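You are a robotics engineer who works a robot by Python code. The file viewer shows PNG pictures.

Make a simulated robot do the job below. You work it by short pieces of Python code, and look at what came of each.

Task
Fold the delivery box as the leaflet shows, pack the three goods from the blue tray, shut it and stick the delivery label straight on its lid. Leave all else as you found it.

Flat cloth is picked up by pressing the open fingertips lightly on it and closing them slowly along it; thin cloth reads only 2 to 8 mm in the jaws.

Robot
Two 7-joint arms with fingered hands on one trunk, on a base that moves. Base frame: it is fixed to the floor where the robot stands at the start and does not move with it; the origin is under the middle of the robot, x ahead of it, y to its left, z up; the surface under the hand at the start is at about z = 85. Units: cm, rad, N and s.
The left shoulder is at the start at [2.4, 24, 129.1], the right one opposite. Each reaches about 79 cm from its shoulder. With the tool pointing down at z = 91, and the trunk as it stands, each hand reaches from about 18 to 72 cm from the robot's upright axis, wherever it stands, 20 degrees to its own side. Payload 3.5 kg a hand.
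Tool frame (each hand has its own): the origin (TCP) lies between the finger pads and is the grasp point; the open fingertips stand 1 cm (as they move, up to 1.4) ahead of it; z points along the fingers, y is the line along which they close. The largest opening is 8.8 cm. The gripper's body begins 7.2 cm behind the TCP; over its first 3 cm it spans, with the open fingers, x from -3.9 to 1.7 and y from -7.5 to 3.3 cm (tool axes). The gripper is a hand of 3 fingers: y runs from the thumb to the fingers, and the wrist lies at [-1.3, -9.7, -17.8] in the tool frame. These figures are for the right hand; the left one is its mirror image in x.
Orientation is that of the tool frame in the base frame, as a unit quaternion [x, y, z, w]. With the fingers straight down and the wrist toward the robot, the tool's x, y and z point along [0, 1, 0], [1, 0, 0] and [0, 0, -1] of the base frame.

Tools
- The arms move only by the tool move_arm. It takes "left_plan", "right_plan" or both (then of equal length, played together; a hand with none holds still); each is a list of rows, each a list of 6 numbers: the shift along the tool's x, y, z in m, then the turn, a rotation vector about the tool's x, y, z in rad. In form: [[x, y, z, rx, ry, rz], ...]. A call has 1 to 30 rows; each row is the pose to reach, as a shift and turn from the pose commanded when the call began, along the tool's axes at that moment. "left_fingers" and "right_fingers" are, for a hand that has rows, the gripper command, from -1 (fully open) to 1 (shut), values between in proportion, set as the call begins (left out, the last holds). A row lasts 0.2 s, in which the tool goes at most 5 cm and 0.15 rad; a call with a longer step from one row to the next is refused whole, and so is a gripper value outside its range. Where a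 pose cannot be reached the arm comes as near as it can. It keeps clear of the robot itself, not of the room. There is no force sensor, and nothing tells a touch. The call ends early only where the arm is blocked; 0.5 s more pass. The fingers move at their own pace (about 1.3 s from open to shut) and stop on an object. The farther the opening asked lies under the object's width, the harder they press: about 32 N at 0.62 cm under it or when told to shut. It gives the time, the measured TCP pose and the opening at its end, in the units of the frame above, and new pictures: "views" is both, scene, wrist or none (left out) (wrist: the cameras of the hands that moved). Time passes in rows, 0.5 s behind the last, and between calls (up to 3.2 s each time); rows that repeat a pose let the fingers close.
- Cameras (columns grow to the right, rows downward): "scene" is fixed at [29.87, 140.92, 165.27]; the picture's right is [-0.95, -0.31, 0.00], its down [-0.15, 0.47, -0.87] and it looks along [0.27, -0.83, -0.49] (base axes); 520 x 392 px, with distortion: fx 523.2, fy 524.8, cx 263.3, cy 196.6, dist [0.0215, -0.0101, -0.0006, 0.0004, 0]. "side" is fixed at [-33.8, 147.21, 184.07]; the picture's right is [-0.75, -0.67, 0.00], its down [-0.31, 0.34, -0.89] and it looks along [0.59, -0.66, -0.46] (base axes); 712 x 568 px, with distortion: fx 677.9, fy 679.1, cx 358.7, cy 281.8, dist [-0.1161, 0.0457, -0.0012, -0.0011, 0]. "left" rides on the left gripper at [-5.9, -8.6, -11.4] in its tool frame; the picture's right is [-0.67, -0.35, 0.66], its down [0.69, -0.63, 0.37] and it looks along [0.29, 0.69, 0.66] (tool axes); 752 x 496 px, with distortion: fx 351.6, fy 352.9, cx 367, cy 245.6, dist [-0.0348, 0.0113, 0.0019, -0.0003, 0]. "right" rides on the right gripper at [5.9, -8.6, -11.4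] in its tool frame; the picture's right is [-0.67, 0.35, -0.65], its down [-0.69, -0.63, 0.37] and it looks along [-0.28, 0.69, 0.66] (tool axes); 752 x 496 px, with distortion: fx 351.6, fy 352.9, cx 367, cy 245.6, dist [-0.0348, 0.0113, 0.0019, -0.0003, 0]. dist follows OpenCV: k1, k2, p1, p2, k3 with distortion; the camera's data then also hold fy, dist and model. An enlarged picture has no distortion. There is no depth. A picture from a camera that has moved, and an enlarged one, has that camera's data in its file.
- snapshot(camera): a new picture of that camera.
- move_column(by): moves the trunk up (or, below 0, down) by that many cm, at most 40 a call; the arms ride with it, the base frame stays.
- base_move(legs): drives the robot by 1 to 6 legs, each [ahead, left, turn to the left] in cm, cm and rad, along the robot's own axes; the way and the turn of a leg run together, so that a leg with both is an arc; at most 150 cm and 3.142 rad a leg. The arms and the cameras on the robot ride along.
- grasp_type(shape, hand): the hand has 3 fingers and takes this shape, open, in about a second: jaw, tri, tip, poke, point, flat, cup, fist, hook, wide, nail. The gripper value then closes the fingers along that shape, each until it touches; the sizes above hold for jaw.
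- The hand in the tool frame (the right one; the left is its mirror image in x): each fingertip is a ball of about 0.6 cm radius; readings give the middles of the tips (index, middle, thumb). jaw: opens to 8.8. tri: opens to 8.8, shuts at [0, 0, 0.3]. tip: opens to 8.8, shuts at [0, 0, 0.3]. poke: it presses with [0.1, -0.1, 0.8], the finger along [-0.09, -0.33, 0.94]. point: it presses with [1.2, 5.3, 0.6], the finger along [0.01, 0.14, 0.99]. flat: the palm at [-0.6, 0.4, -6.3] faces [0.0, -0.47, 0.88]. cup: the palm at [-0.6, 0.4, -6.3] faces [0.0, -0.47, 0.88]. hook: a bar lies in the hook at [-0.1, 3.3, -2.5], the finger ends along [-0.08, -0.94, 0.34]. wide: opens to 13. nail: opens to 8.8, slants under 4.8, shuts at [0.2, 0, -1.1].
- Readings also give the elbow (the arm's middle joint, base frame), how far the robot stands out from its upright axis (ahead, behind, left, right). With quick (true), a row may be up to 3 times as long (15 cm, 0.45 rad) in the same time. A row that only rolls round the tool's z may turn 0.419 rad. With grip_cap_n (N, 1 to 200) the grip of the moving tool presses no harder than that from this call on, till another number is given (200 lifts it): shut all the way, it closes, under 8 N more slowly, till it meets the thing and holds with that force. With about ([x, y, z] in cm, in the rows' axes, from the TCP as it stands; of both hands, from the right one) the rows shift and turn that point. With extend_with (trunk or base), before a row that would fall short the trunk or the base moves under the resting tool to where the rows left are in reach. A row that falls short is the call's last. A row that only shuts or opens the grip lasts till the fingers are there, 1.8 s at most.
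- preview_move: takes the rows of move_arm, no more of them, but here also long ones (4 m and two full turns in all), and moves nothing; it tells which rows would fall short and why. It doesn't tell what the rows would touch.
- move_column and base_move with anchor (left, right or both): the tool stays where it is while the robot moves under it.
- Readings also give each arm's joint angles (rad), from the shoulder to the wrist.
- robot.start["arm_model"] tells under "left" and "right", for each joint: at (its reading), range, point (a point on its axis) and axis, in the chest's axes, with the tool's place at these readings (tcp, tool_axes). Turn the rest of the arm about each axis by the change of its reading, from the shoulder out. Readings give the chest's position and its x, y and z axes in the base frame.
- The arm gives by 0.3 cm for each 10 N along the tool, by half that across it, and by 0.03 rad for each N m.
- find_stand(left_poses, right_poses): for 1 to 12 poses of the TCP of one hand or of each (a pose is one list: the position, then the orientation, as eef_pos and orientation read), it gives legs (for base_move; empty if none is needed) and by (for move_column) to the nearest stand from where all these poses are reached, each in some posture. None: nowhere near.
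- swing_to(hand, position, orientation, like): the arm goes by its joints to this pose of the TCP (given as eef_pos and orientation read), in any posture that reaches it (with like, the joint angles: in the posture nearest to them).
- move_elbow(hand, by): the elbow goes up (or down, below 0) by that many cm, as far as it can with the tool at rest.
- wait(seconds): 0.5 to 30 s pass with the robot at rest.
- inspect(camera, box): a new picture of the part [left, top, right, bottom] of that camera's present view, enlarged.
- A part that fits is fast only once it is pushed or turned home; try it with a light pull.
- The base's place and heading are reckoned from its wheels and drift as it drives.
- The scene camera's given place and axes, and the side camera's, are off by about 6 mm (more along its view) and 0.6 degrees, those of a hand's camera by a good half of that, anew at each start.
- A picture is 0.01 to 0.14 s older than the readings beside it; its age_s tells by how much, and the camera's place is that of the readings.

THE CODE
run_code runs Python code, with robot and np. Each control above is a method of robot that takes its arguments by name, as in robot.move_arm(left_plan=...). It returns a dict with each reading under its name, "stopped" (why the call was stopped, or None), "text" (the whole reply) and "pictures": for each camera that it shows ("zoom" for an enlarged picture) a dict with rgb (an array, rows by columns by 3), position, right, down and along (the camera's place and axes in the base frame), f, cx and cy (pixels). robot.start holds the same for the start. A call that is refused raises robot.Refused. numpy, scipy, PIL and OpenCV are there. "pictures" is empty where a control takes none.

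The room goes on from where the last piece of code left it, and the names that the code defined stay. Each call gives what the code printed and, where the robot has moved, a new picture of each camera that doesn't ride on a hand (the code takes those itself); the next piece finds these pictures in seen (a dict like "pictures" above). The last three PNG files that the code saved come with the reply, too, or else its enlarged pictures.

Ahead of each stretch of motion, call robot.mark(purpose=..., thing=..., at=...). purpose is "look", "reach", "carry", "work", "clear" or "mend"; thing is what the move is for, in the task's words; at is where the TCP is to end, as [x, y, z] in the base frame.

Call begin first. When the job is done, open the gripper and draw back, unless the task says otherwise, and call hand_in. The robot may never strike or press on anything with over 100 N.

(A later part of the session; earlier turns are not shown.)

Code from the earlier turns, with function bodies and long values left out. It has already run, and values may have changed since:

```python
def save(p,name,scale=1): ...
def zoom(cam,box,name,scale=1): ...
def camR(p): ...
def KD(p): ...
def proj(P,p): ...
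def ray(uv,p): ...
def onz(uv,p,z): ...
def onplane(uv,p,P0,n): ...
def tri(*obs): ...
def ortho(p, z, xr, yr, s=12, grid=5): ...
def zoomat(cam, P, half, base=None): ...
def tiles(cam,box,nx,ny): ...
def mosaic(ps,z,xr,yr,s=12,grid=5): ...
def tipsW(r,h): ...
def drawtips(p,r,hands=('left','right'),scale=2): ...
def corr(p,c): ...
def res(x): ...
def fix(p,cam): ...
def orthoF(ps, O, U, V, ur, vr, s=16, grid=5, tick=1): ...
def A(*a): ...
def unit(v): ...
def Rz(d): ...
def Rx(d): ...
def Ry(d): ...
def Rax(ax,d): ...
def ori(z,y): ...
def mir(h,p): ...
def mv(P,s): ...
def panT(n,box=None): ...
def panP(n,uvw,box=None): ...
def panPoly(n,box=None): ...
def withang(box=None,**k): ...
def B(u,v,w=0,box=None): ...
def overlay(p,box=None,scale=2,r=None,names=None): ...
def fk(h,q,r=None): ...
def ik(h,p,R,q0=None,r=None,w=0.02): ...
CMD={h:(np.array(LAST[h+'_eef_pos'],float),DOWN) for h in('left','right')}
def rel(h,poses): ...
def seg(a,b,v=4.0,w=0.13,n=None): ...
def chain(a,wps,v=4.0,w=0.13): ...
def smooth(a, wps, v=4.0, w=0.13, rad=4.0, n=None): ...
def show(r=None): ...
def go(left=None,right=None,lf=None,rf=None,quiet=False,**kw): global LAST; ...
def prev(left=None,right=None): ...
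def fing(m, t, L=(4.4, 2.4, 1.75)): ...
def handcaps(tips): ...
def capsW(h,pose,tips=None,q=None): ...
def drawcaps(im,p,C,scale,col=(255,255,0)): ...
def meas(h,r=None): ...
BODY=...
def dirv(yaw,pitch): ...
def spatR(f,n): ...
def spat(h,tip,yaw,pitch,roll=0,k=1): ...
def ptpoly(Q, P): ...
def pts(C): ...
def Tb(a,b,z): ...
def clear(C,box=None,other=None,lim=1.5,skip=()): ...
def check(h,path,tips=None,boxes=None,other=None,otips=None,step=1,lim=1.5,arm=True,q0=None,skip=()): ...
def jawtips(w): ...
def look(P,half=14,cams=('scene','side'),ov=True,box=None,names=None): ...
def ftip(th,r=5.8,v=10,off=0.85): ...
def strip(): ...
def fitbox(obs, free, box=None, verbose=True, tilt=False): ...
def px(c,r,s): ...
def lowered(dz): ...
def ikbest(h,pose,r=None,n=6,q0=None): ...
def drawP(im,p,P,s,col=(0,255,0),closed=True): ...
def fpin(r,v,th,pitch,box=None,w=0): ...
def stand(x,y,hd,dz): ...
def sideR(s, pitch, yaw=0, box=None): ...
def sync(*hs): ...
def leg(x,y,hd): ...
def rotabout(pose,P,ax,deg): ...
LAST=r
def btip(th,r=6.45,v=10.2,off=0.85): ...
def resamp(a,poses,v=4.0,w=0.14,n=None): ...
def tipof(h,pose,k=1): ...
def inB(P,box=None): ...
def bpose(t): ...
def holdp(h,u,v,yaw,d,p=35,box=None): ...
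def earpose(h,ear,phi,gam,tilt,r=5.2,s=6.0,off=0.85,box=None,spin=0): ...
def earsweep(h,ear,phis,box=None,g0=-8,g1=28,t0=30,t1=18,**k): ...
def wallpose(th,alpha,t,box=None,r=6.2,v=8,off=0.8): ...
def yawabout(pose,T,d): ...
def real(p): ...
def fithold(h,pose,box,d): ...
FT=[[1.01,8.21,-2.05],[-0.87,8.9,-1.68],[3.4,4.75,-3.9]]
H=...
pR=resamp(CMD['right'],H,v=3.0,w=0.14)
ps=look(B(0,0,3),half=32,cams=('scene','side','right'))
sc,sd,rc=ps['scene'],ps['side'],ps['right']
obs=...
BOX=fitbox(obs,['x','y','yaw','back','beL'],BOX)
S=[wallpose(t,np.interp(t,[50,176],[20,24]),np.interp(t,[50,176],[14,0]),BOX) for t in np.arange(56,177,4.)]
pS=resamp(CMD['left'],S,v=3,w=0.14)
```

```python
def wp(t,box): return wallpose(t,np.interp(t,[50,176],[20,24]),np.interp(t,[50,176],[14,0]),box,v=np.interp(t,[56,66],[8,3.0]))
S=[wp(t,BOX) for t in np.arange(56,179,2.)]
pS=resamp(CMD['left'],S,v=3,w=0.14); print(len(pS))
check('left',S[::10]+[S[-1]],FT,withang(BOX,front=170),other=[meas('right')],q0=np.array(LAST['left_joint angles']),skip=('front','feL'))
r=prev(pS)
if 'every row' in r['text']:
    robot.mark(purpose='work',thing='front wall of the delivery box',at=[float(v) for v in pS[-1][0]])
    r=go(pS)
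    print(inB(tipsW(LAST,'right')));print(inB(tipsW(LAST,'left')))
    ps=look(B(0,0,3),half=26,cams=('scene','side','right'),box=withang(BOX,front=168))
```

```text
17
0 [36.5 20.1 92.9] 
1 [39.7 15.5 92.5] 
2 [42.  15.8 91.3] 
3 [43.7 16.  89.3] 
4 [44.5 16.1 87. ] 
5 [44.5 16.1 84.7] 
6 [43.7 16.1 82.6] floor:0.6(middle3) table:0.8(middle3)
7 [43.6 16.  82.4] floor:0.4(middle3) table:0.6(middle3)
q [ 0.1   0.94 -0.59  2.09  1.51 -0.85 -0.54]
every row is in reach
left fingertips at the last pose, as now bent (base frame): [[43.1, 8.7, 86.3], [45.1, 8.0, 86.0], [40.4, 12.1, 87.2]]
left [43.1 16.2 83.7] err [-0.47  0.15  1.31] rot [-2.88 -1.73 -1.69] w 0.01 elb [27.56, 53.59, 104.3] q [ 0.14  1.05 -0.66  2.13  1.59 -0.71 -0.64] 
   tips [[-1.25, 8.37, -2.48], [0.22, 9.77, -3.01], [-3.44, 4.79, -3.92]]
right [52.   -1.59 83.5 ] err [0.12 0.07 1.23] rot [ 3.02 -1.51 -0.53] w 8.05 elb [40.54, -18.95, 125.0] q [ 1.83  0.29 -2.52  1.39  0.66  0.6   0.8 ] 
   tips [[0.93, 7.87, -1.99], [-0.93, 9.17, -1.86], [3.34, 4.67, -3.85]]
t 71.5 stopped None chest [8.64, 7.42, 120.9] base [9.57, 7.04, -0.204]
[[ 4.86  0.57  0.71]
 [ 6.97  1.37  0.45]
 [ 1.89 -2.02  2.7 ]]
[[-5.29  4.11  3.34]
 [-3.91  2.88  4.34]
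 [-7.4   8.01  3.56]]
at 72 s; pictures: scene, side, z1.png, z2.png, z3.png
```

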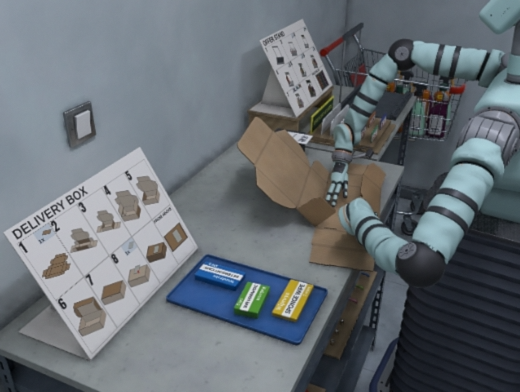

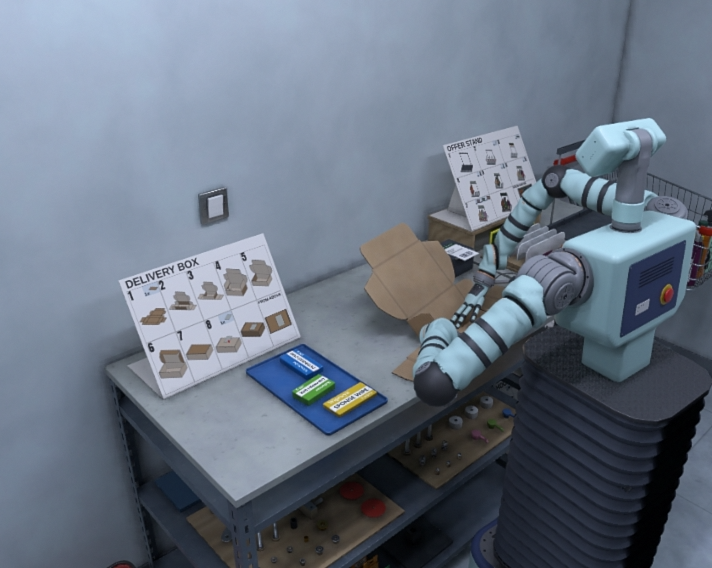

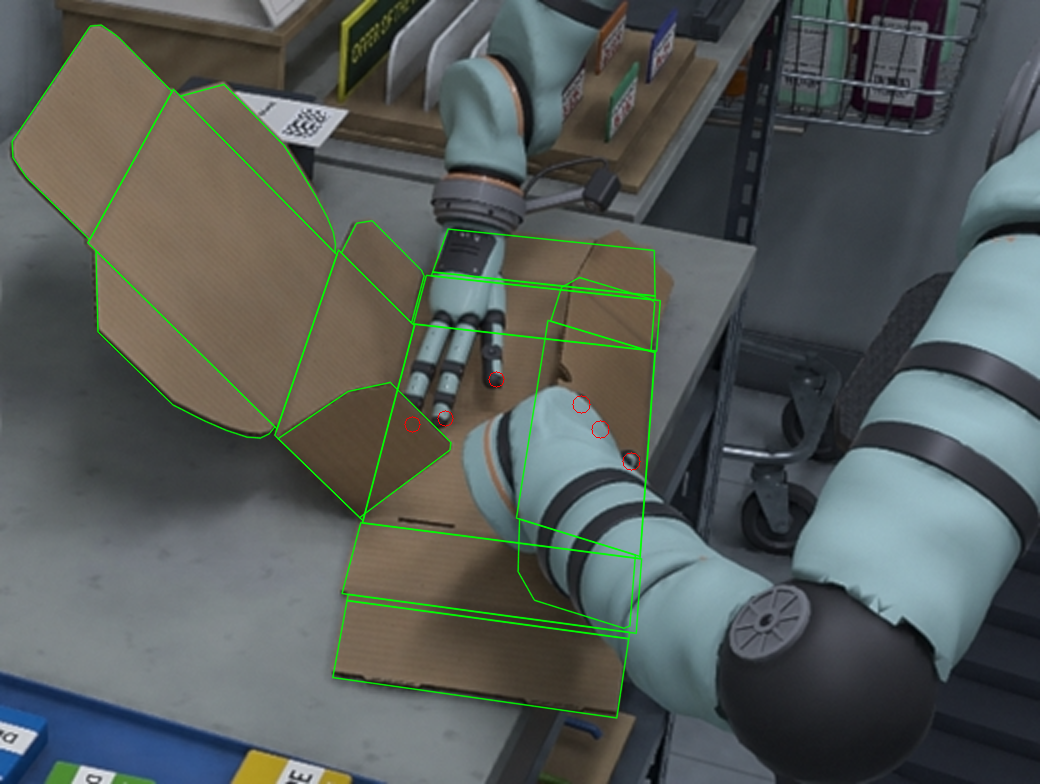

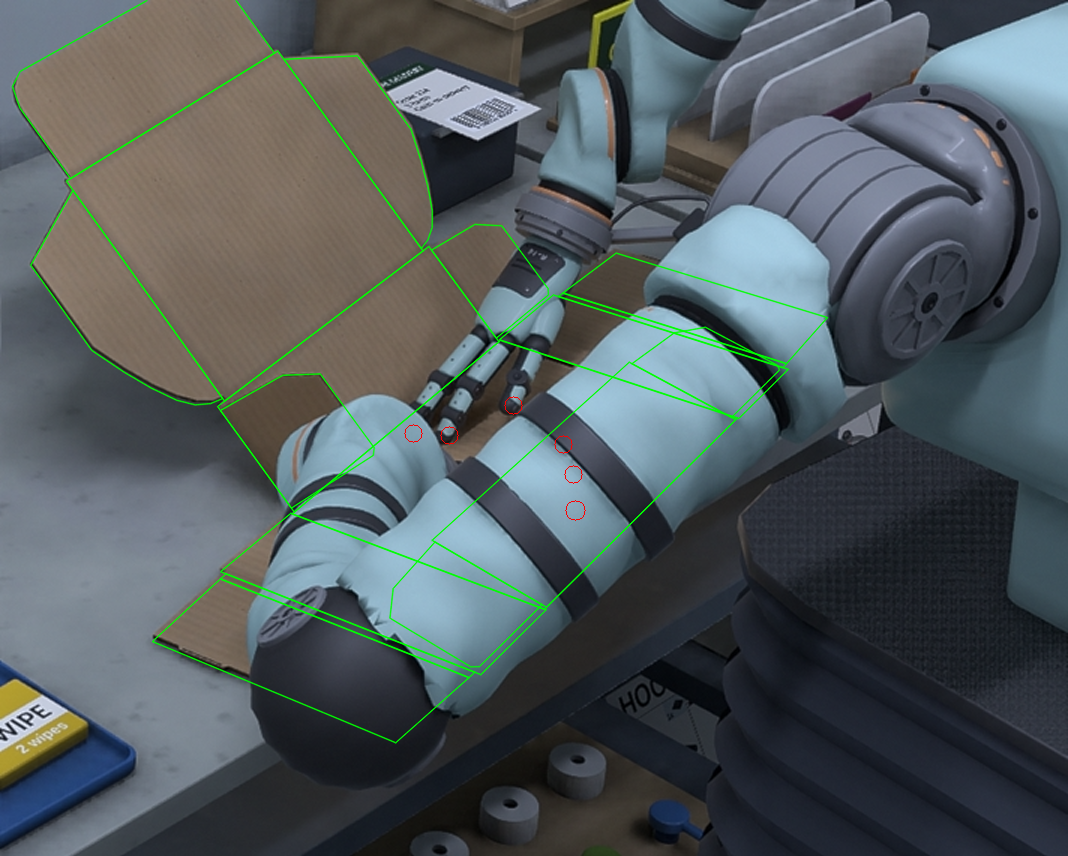

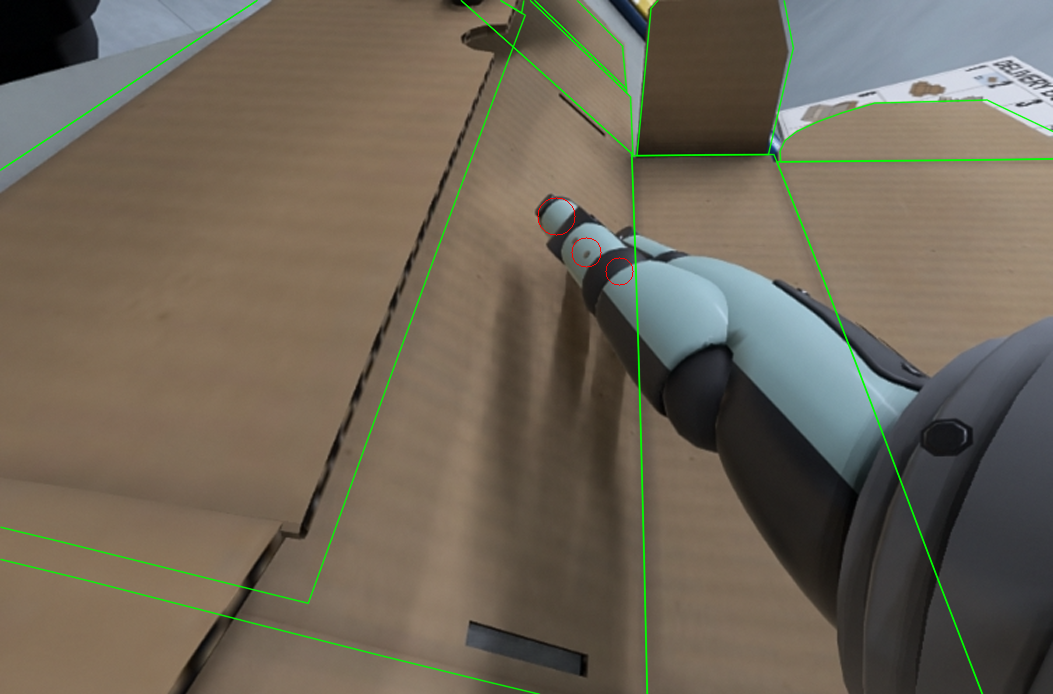

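```python
r=robot.snapshot(camera='right'); LAST=r; show(r)
print(inB(tipsW(LAST,'left')))
ps=look(B(-4,0,3),half=16,cams=('scene','left','right'),box=withang(BOX,front=150))
```

```text
Traceback (most recent call last):
  File "code70", line 1, in <module>
    r=robot.snapshot(camera='right'); LAST=r; show(r)
                                              ~~~~^^^
  File "code12", line 98, in show
    p=np.array(r[h+'_eef_pos']); R=Rot.from_quat(r[h+'_orientation'])
               ~^^^^^^^^^^^^^^
KeyError: 'left_eef_pos'
at 72 s; pictures: none, as the robot has not moved
```

```python
r=robot.wait(seconds=0.5); LAST=r; show(r)
print(inB(tipsW(LAST,'left')))
ps=look(B(-4,0,3),half=16,cams=('scene','left','right'),box=withang(BOX,front=150))
```

```text
left [43.21 16.1  83.85] err [-0.36  0.05  1.46] rot [-3.45 -1.79 -2.04] w 0.01 elb [27.57, 53.79, 104.04] q [ 0.14  1.05 -0.66  2.13  1.61 -0.7  -0.67] 
   tips [[-1.1, 8.15, -2.22], [0.32, 9.54, -2.62], [-3.44, 4.79, -3.92]]
right [52.03 -1.59 83.52] err [0.15 0.07 1.25] rot [ 3.24 -1.52 -0.65] w 8.05 elb [40.54, -18.95, 125.0] q [ 1.83  0.28 -2.52  1.39  0.67  0.6   0.81] 
   tips [[0.97, 7.86, -1.89], [-0.99, 9.14, -1.9], [3.34, 4.67, -3.85]]
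t 72.2 stopped None chest [8.62, 7.38, 120.89] base [9.58, 7.03, -0.204]
[[-5.07  4.18  3.26]
 [-3.74  2.93  4.14]
 [-7.32  7.97  3.74]]
at 72 s; pictures: scene, side, z1.png, z2.png, z3.png
```

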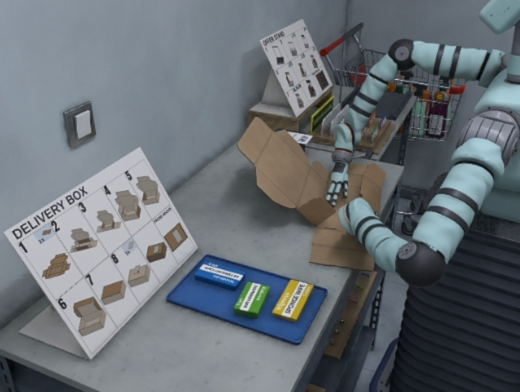

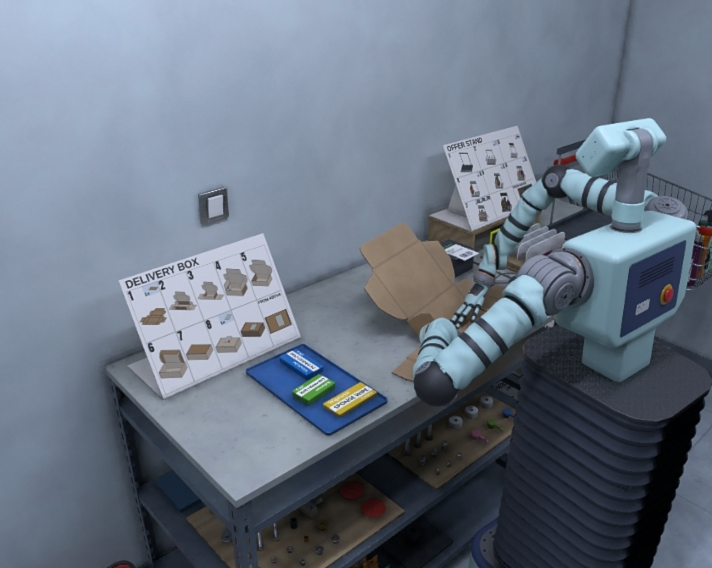

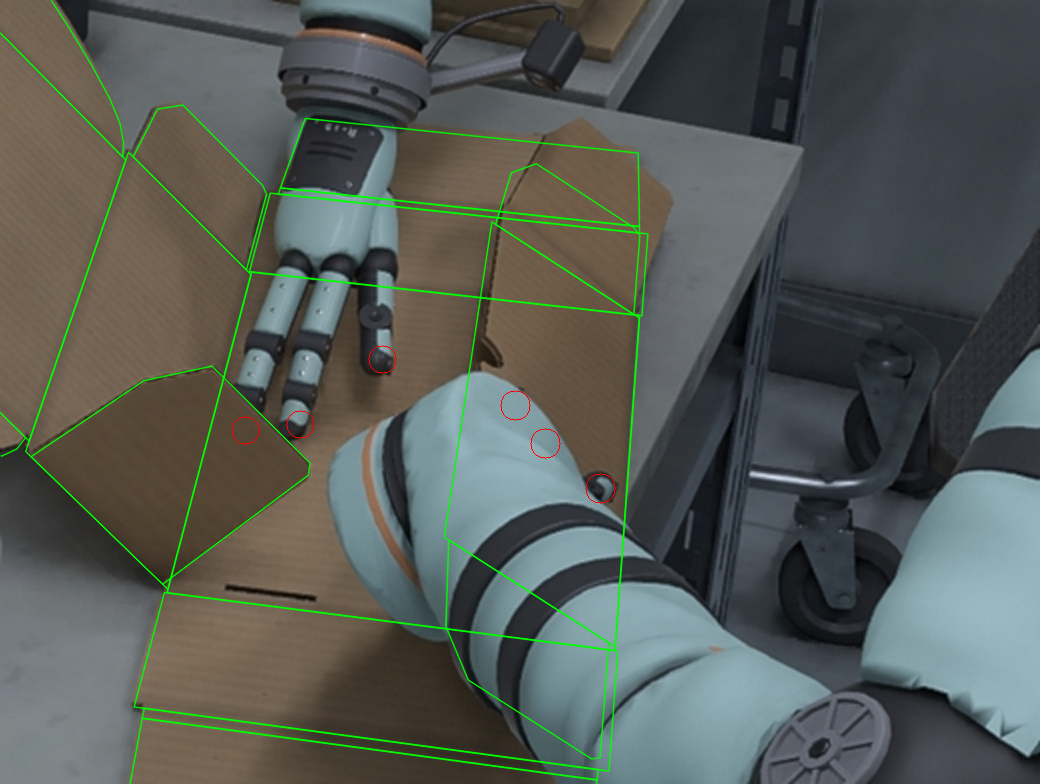

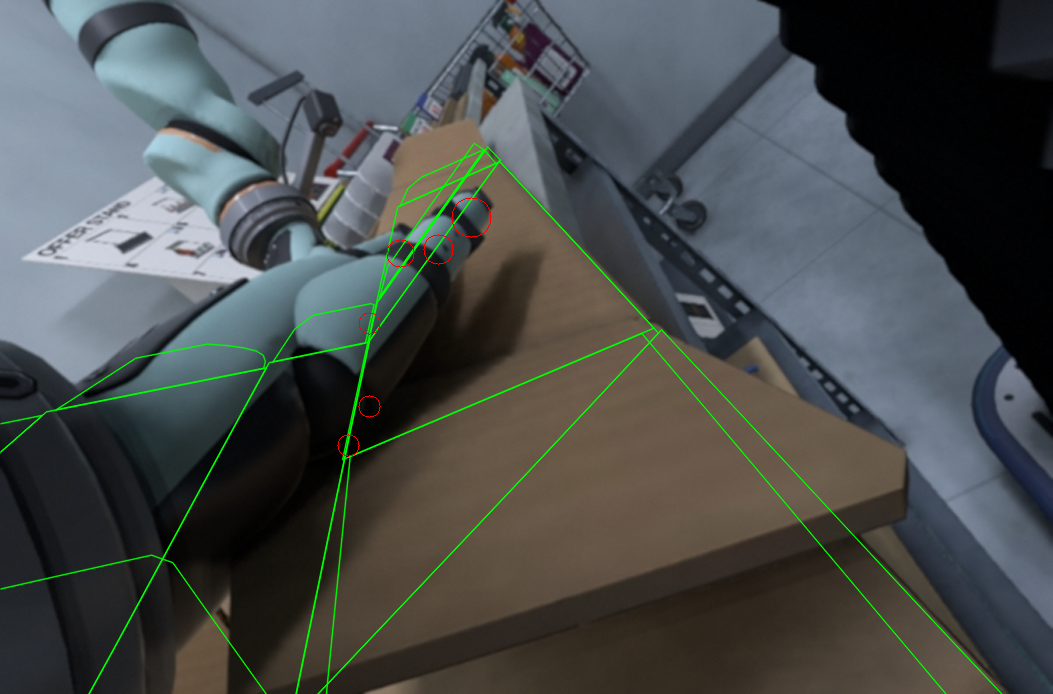

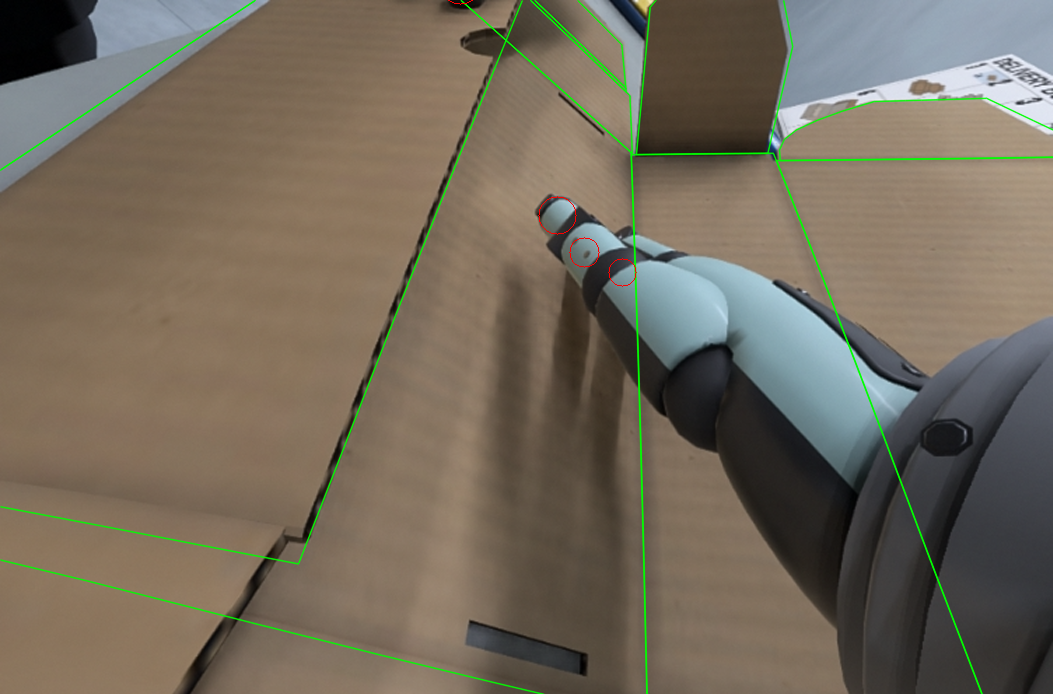

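```python
e0=earpose('left','feL',-18,-22,14,box=withang(BOX,front=66))
back=[wp(t,BOX) for t in np.arange(174,79,-4.)]+[wallpose(t,20,14,BOX,v=v) for t,v in ((72,4),(66,7),(62,11))]+[e0]
pB=resamp(CMD['left'],back,v=3.5,w=0.145); print(len(pB))
check('left',pB[-7:],FT,withang(BOX,front=72,feL=-18),q0=np.array([-0.73,0.48,-0.37,2.09,-0.51,0.79,-2.06]),lim=2.5)
r=prev(pB)
```

```text
18
0 [40.6 15.6 92.2] front:-0.7(middle3) feL:-0.5(thumb1)
1 [39.6 16.1 92.8] front:-0.2(middle3) feL:0.2(thumb1)
2 [38.4 18.  93.1] front:0.6(middle3) feL:0.4(thumb1)
3 [37.5 21.2 93.1] front:1.0(index3) feL:-0.0(thumb1)
4 [36.7 24.4 92.8] front:1.4(index3) feL:0.1(thumb2)
5 [36.  27.6 92.2] feL:-0.0(thumb2)
6 [35.3 30.8 91.5] feL:0.4(index3)
q [-0.91  0.77 -0.19  2.11 -0.24  0.84 -1.91]
every row is in reach
left fingertips at the last pose, as now bent (base frame): [[33.1, 23.9, 87.0], [32.1, 22.2, 87.7], [32.5, 28.1, 85.5]]
at 72 s; pictures: scene, side
```

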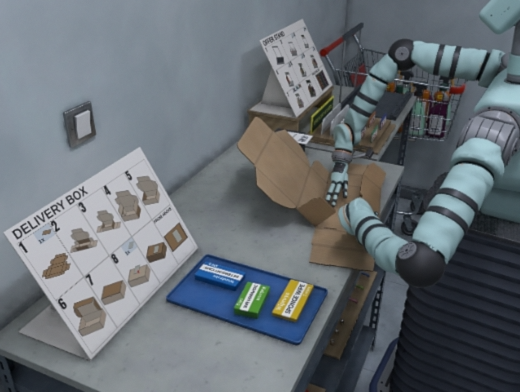

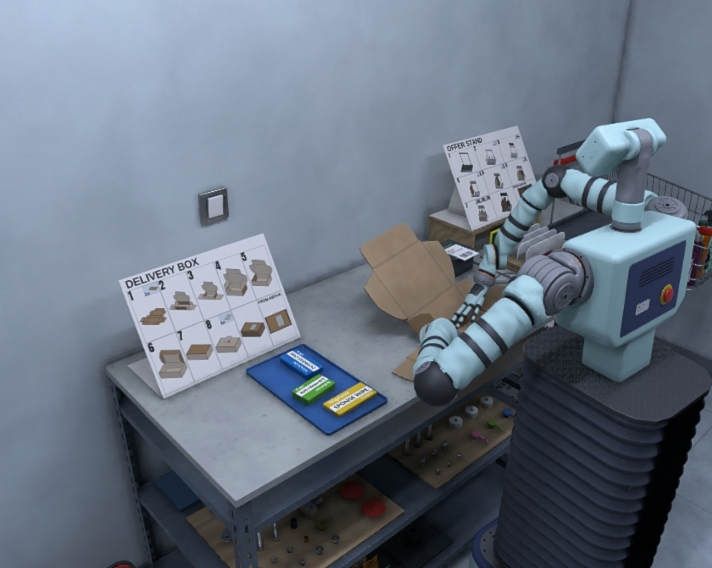

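```python
robot.mark(purpose='reach',thing='front-left ear of the delivery box',at=[float(v) for v in pB[-1][0]])
r=go(pB)
print(inB(tipsW(LAST,'left')))
ps=look(B(-4,0,3),half=24,cams=('scene','left','right'),box=withang(BOX,front=76))
```

```text
left [35.38 30.75 91.36] err [ 0.06 -0.04 -0.14] rot [-0.15 -0.15 -0.1 ] w 8.07 elb [-1.99, 50.32, 108.29] q [-0.93  0.69 -0.14  2.11 -0.4   0.87 -1.8 ] 
   tips [[-1.01, 8.13, -2.08], [0.98, 8.88, -1.67], [-3.44, 4.79, -3.92]]
right [52.24 -1.66 83.37] err [0.36 0.   1.1 ] rot [ 3.04 -1.39 -0.3 ] w 8.05 elb [40.68, -19.46, 125.45] q [ 1.83  0.29 -2.52  1.39  0.66  0.6   0.8 ] 
   tips [[1.06, 8.2, -2.55], [-0.86, 9.23, -2.14], [3.34, 4.67, -3.85]]
t 77.2 stopped None chest [9.06, 7.31, 120.93] base [9.58, 7.03, -0.204]
[[-12.63  19.87   1.98]
 [-13.16  18.55   3.61]
 [-12.81  24.09   0.37]]
at 77 s; pictures: scene, side, z1.png, z2.png, z3.png
```

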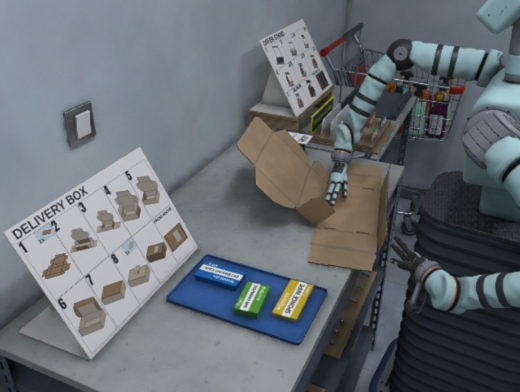

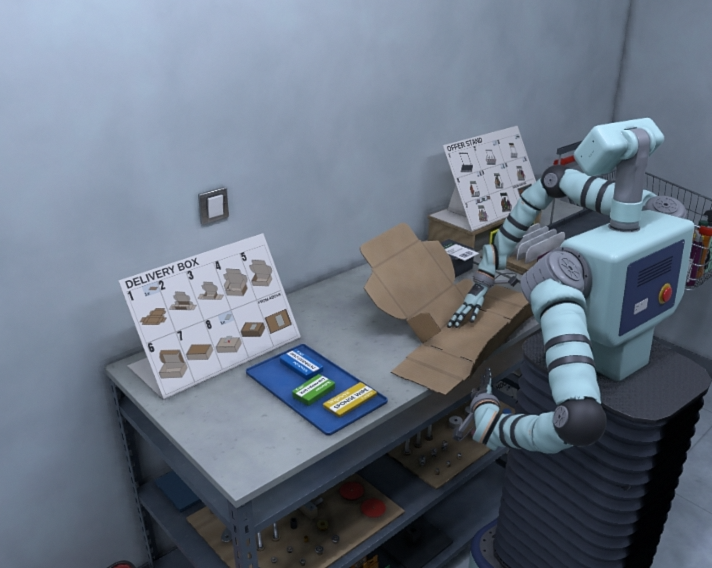

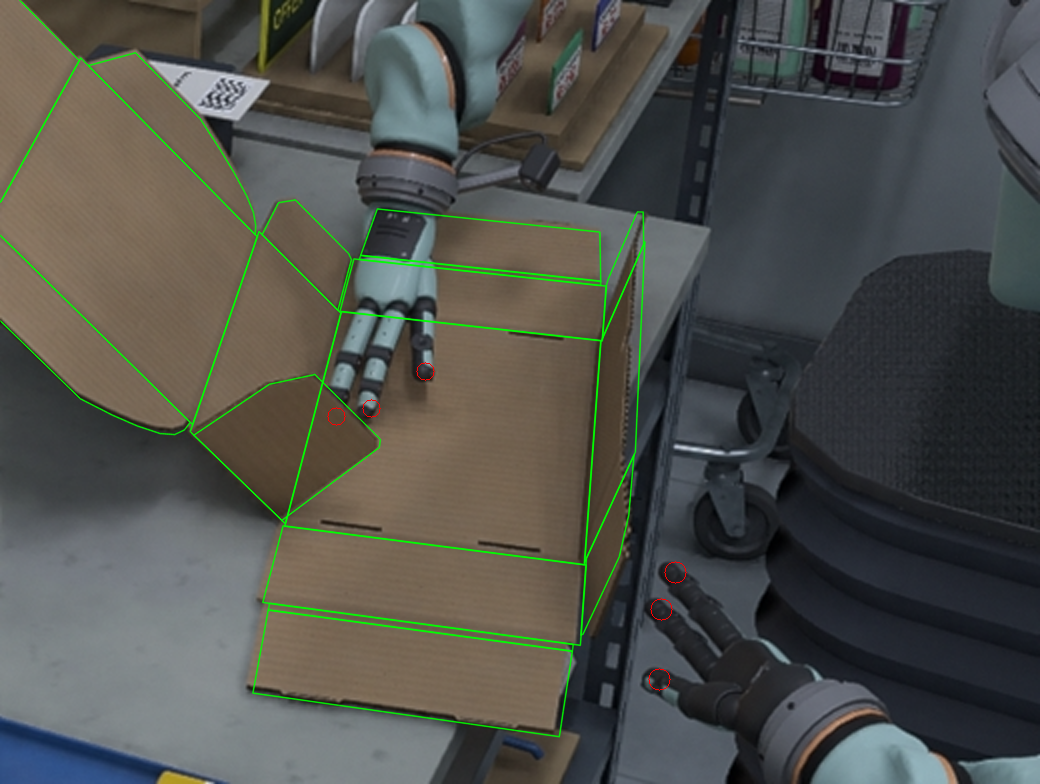

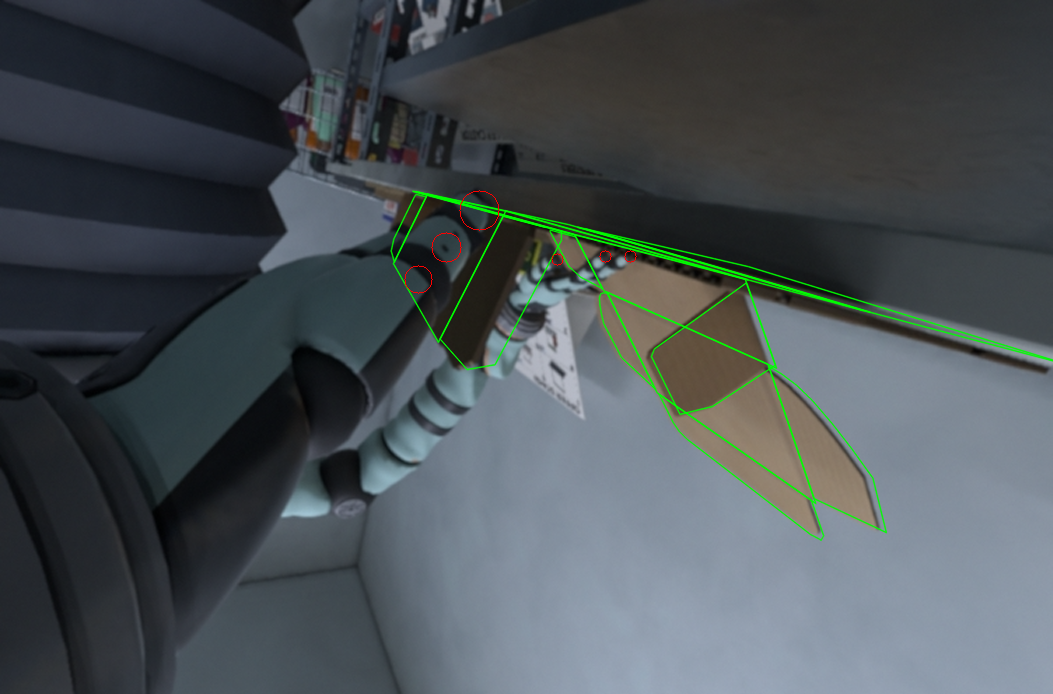

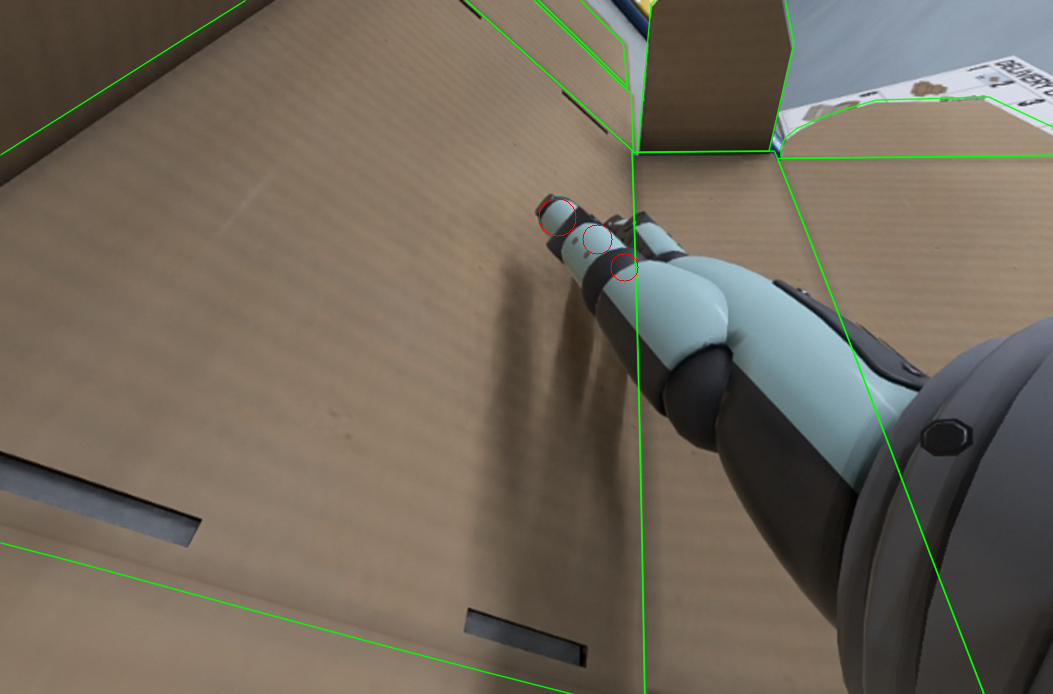

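```python
ps=look(B(-7,3,3),half=17,cams=('scene','side','left'),ov=False)
```

```text
at 77 s; pictures: z1.png, z2.png, z3.png
```

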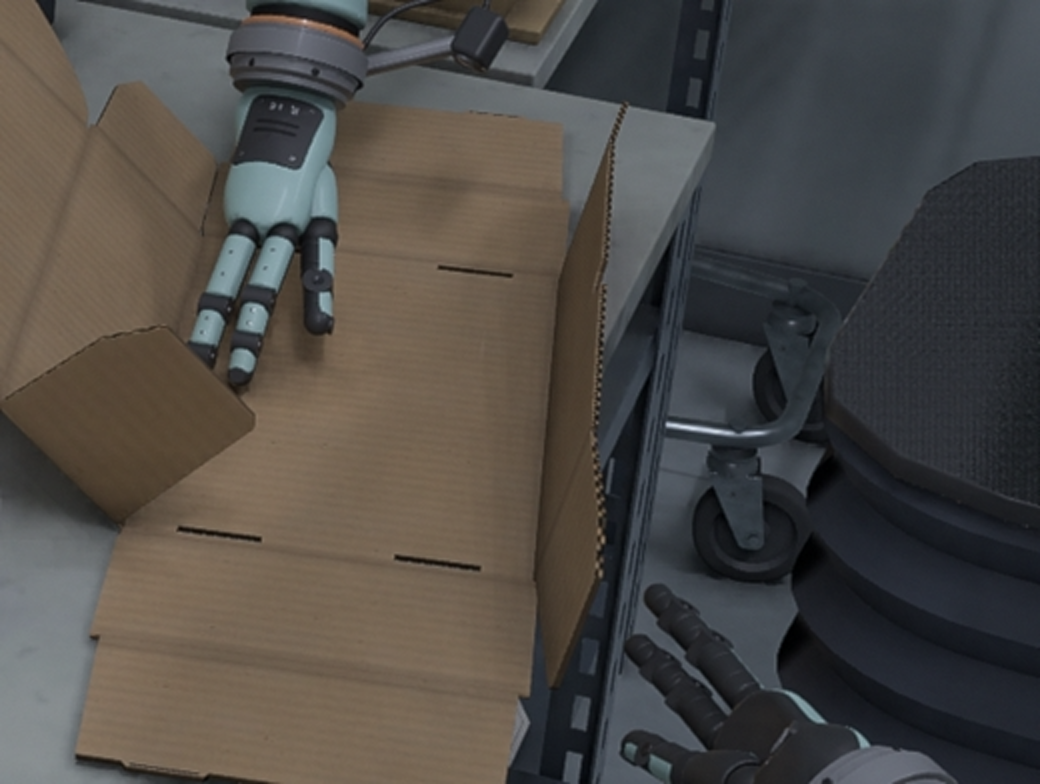

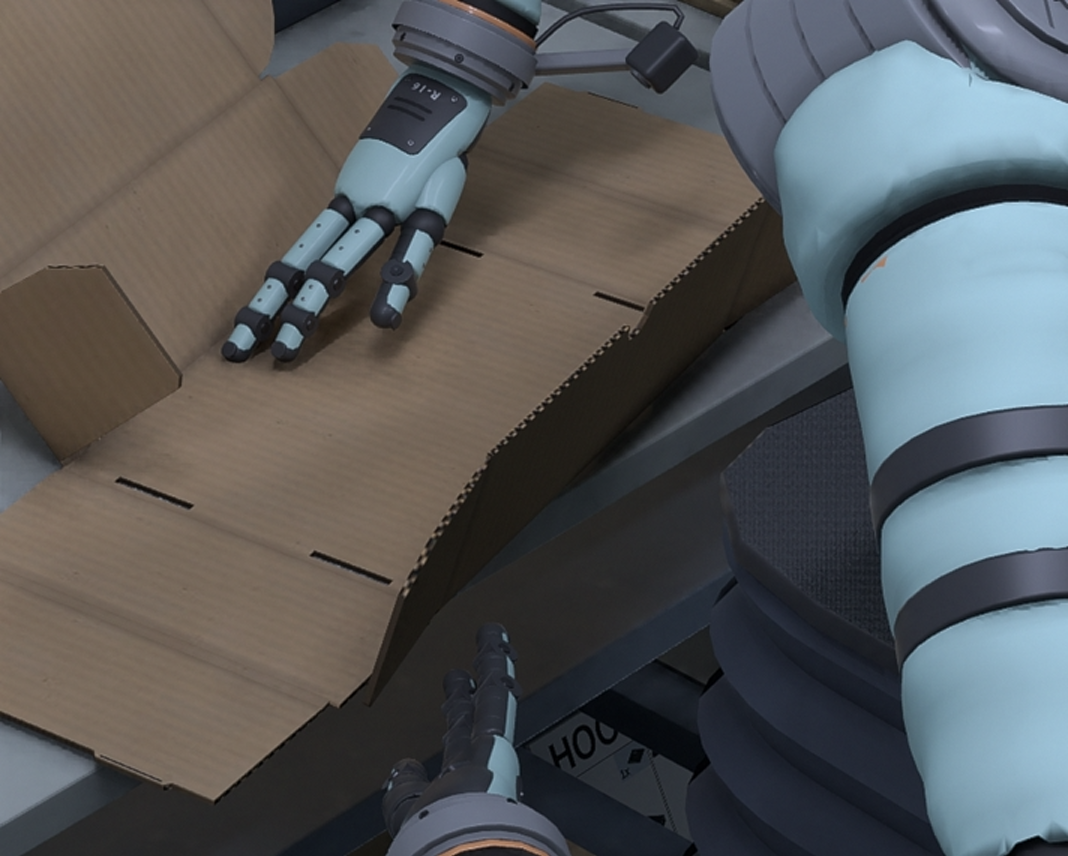

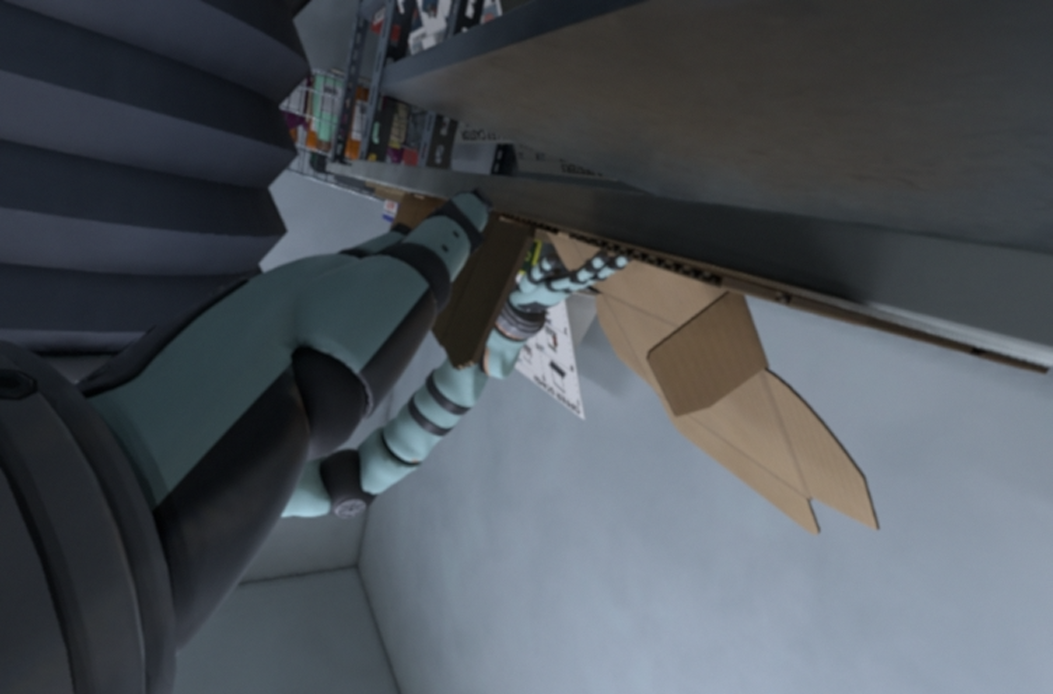

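```python
sc,sd=ps['scene'],ps['side']
obs=[('floor',(4.54,12.9),px(220,534,2),sc),('floor',(-4.54,12.9),px(437.5,563,2),sc),('floor',(-4.54,-12.9),px(475.5,271,2),sc),('floor',(4.54,12.9),px(154,493,1.5),sd),('floor',(-4.54,12.9),px(351,567,1.5),sd),
('front',(-16.4,13.25),px(594,440,2),sc),('feL',(-14.6,21.3),px(600,577,2),sc),('feL',(-9.2,21.3),px(555,686,2),sc),('feR',(-15.8,-18.9),px(625,104,2),sc),('front',(-16.4,13.25),px(492,453,1.5),sd),('feL',(-14.6,21.3),px(404,591,1.5),sd),('feL',(-9.2,21.3),px(368,704,1.5),sd)]
BOX=fitbox(obs,['x','y','yaw','front','feL','feR'],withang(BOX,front=80,feL=-10,feR=-10))
ph=np.arange(-12,180,4.)
E=earsweep('left','feL',ph,box=BOX,g0=-8,g1=26,t0=14,t1=12)
check('left',E,FT,[withang(BOX,feL=min(p,170)) for p in ph],other=[meas('right')],step=4,q0=np.array(LAST['left_joint angles']))
pE=resamp(CMD['left'],E,v=2.5,w=0.14); print(len(pE)); r=prev(pE)
```

```text
p [47.93  5.04 85.05] ypr [5.13 0.   0.  ] {'front': np.float64(78.6), 'back': np.float64(43.1), 'beL': np.float64(91.6), 'lid': np.float64(0.4), 'beR': 0, 'tuck': 0, 'feL': np.float64(-7.1), 'feR': np.float64(-6.3)} 
res [-0.05  0.04 -0.01  0.03 -0.01  0.06 -0.01  0.05 -0.01  0.08  0.09 -0.55 -0.    0.02  0.02  0.02  0.05 -0.16 -0.04  0.05 -0.04  0.21 -0.08 -0.02]
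0 [39.5 30.2 91.7] feL:-0.0(middle2)
4 [41.2 30.6 92. ] feL:0.3(middle3)
8 [43.2 30.4 92.3] feL:0.2(middle3)
12 [45.1 29.7 92.6] feL:0.2(middle3)
16 [46.9 28.6 92.8] feL:0.2(middle3)
20 [48.3 27.1 93. ] feL:0.2(middle3)
24 [49.3 25.3 93.1] feL:0.1(middle3)
28 [49.9 23.3 93.1] feL:0.1(middle3)
32 [50.2 21.2 93. ] feL:0.1(middle3)
36 [49.9 19.2 92.8] feL:0.1(middle3)
40 [49.2 17.3 92.5] feL:0.0(middle3)
44 [48.1 15.8 92.1] feL:0.0(middle3)
47 [47.1 15.  91.9] front:0.4(middle3) feL:-0.6(middle3)
q [ 0.33  1.27 -0.92  2.05 -0.57  0.61 -0.69]
13
every row is in reach
left fingertips at the last pose, as now bent (base frame): [[39.6, 12.9, 88.8], [38.9, 11.6, 90.4], [41.6, 16.7, 87.7]]
at 77 s; pictures: scene, side
```

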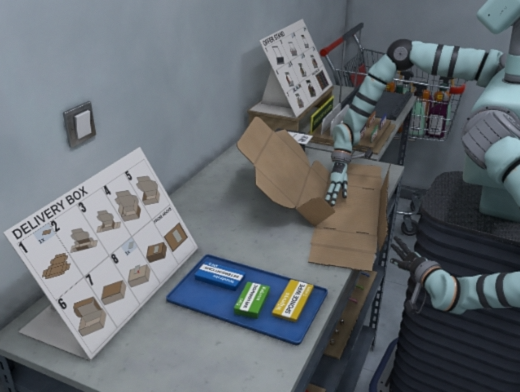

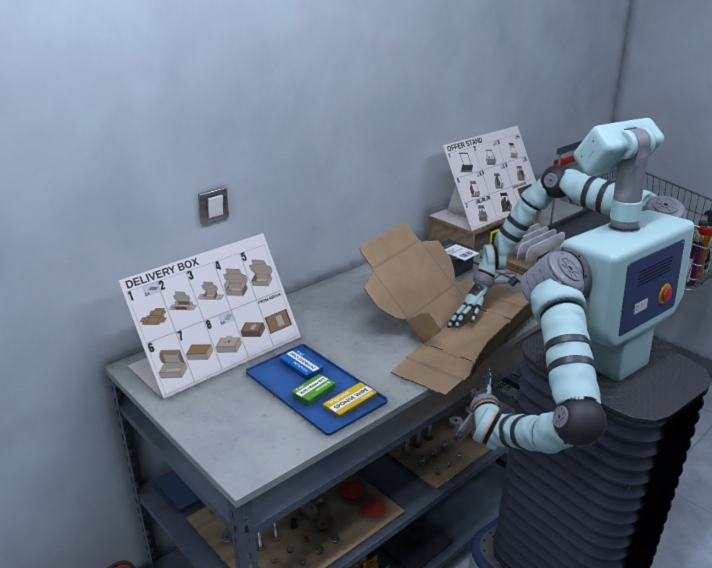

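```python
print([round(float((p+R_.apply([-5.9,-8.6,-11.4]))[2]),1) for p,R_ in pE]); print(BODY)
cz=min((p+R_.apply([-5.9,-8.6,-11.4]))[2] for p,R_ in pE[2:])
if cz>87.3:
    robot.mark(purpose='work',thing='front-left ear of the delivery box',at=[float(v) for v in pE[-1][0]])
    r=go(pE)
    print(inB(tipsW(LAST,'left')))
    ps=look(B(-6,6,3),half=20,cams=('scene','left','right'),box=withang(BOX,feL=165))
```

```text
[86.5, 87.4, 88.2, 88.7, 89.1, 89.6, 89.9, 90.1, 90.3, 90.4, 90.3, 90.2, 89.9]
[([-1.3, -9.7, -17.8], [-1.3, -9.7, -17.8], 5.0), ([-1.3, -8.0, -15.5], [-1.3, -6.2, -13.1], 3.8), ([-1.3, -4.3, -10.4], [-1.5, 1.0, -7.5], 1.3), ([0.5, -4.3, -10.4], [1.0, 1.0, -7.4], 1.3), ([-1.3, -5.4, -12.0], [-1.3, -5.0, -11.4], 2.9), ([5.6, -8.8, -12.0], [5.6, -8.8, -12.0], 2.2), ([2, -7.5, -13], [5.6, -8.8, -12.0], 1.3)]
left [47.09 15.11 92.03] err [-0.06  0.1   0.17] rot [ 0.   -0.47  0.14] w 8.07 elb [30.54, 55.73, 111.02] q [ 0.32  1.28 -0.91  2.06 -0.56  0.6  -0.71] 
   tips [[-1.01, 8.13, -2.08], [0.9, 8.72, -1.51], [-3.44, 4.79, -3.92]]
right [52.28 -1.62 83.37] err [0.4  0.04 1.1 ] rot [ 3.3  -1.18 -0.2 ] w 0.0 elb [40.49, -19.25, 125.31] q [ 1.83  0.29 -2.52  1.39  0.66  0.61  0.79] 
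   tips [[1.02, 8.12, -2.04], [-0.83, 9.22, -2.02], [3.34, 4.67, -3.85]]
t 81.0 stopped None chest [9.14, 7.29, 121.02] base [9.58, 7.03, -0.204]
[[-7.66  8.54  3.92]
 [-8.26  7.34  5.51]
 [-5.23 12.17  2.76]]
at 82 s; pictures: scene, side, z1.png, z2.png, z3.png
```

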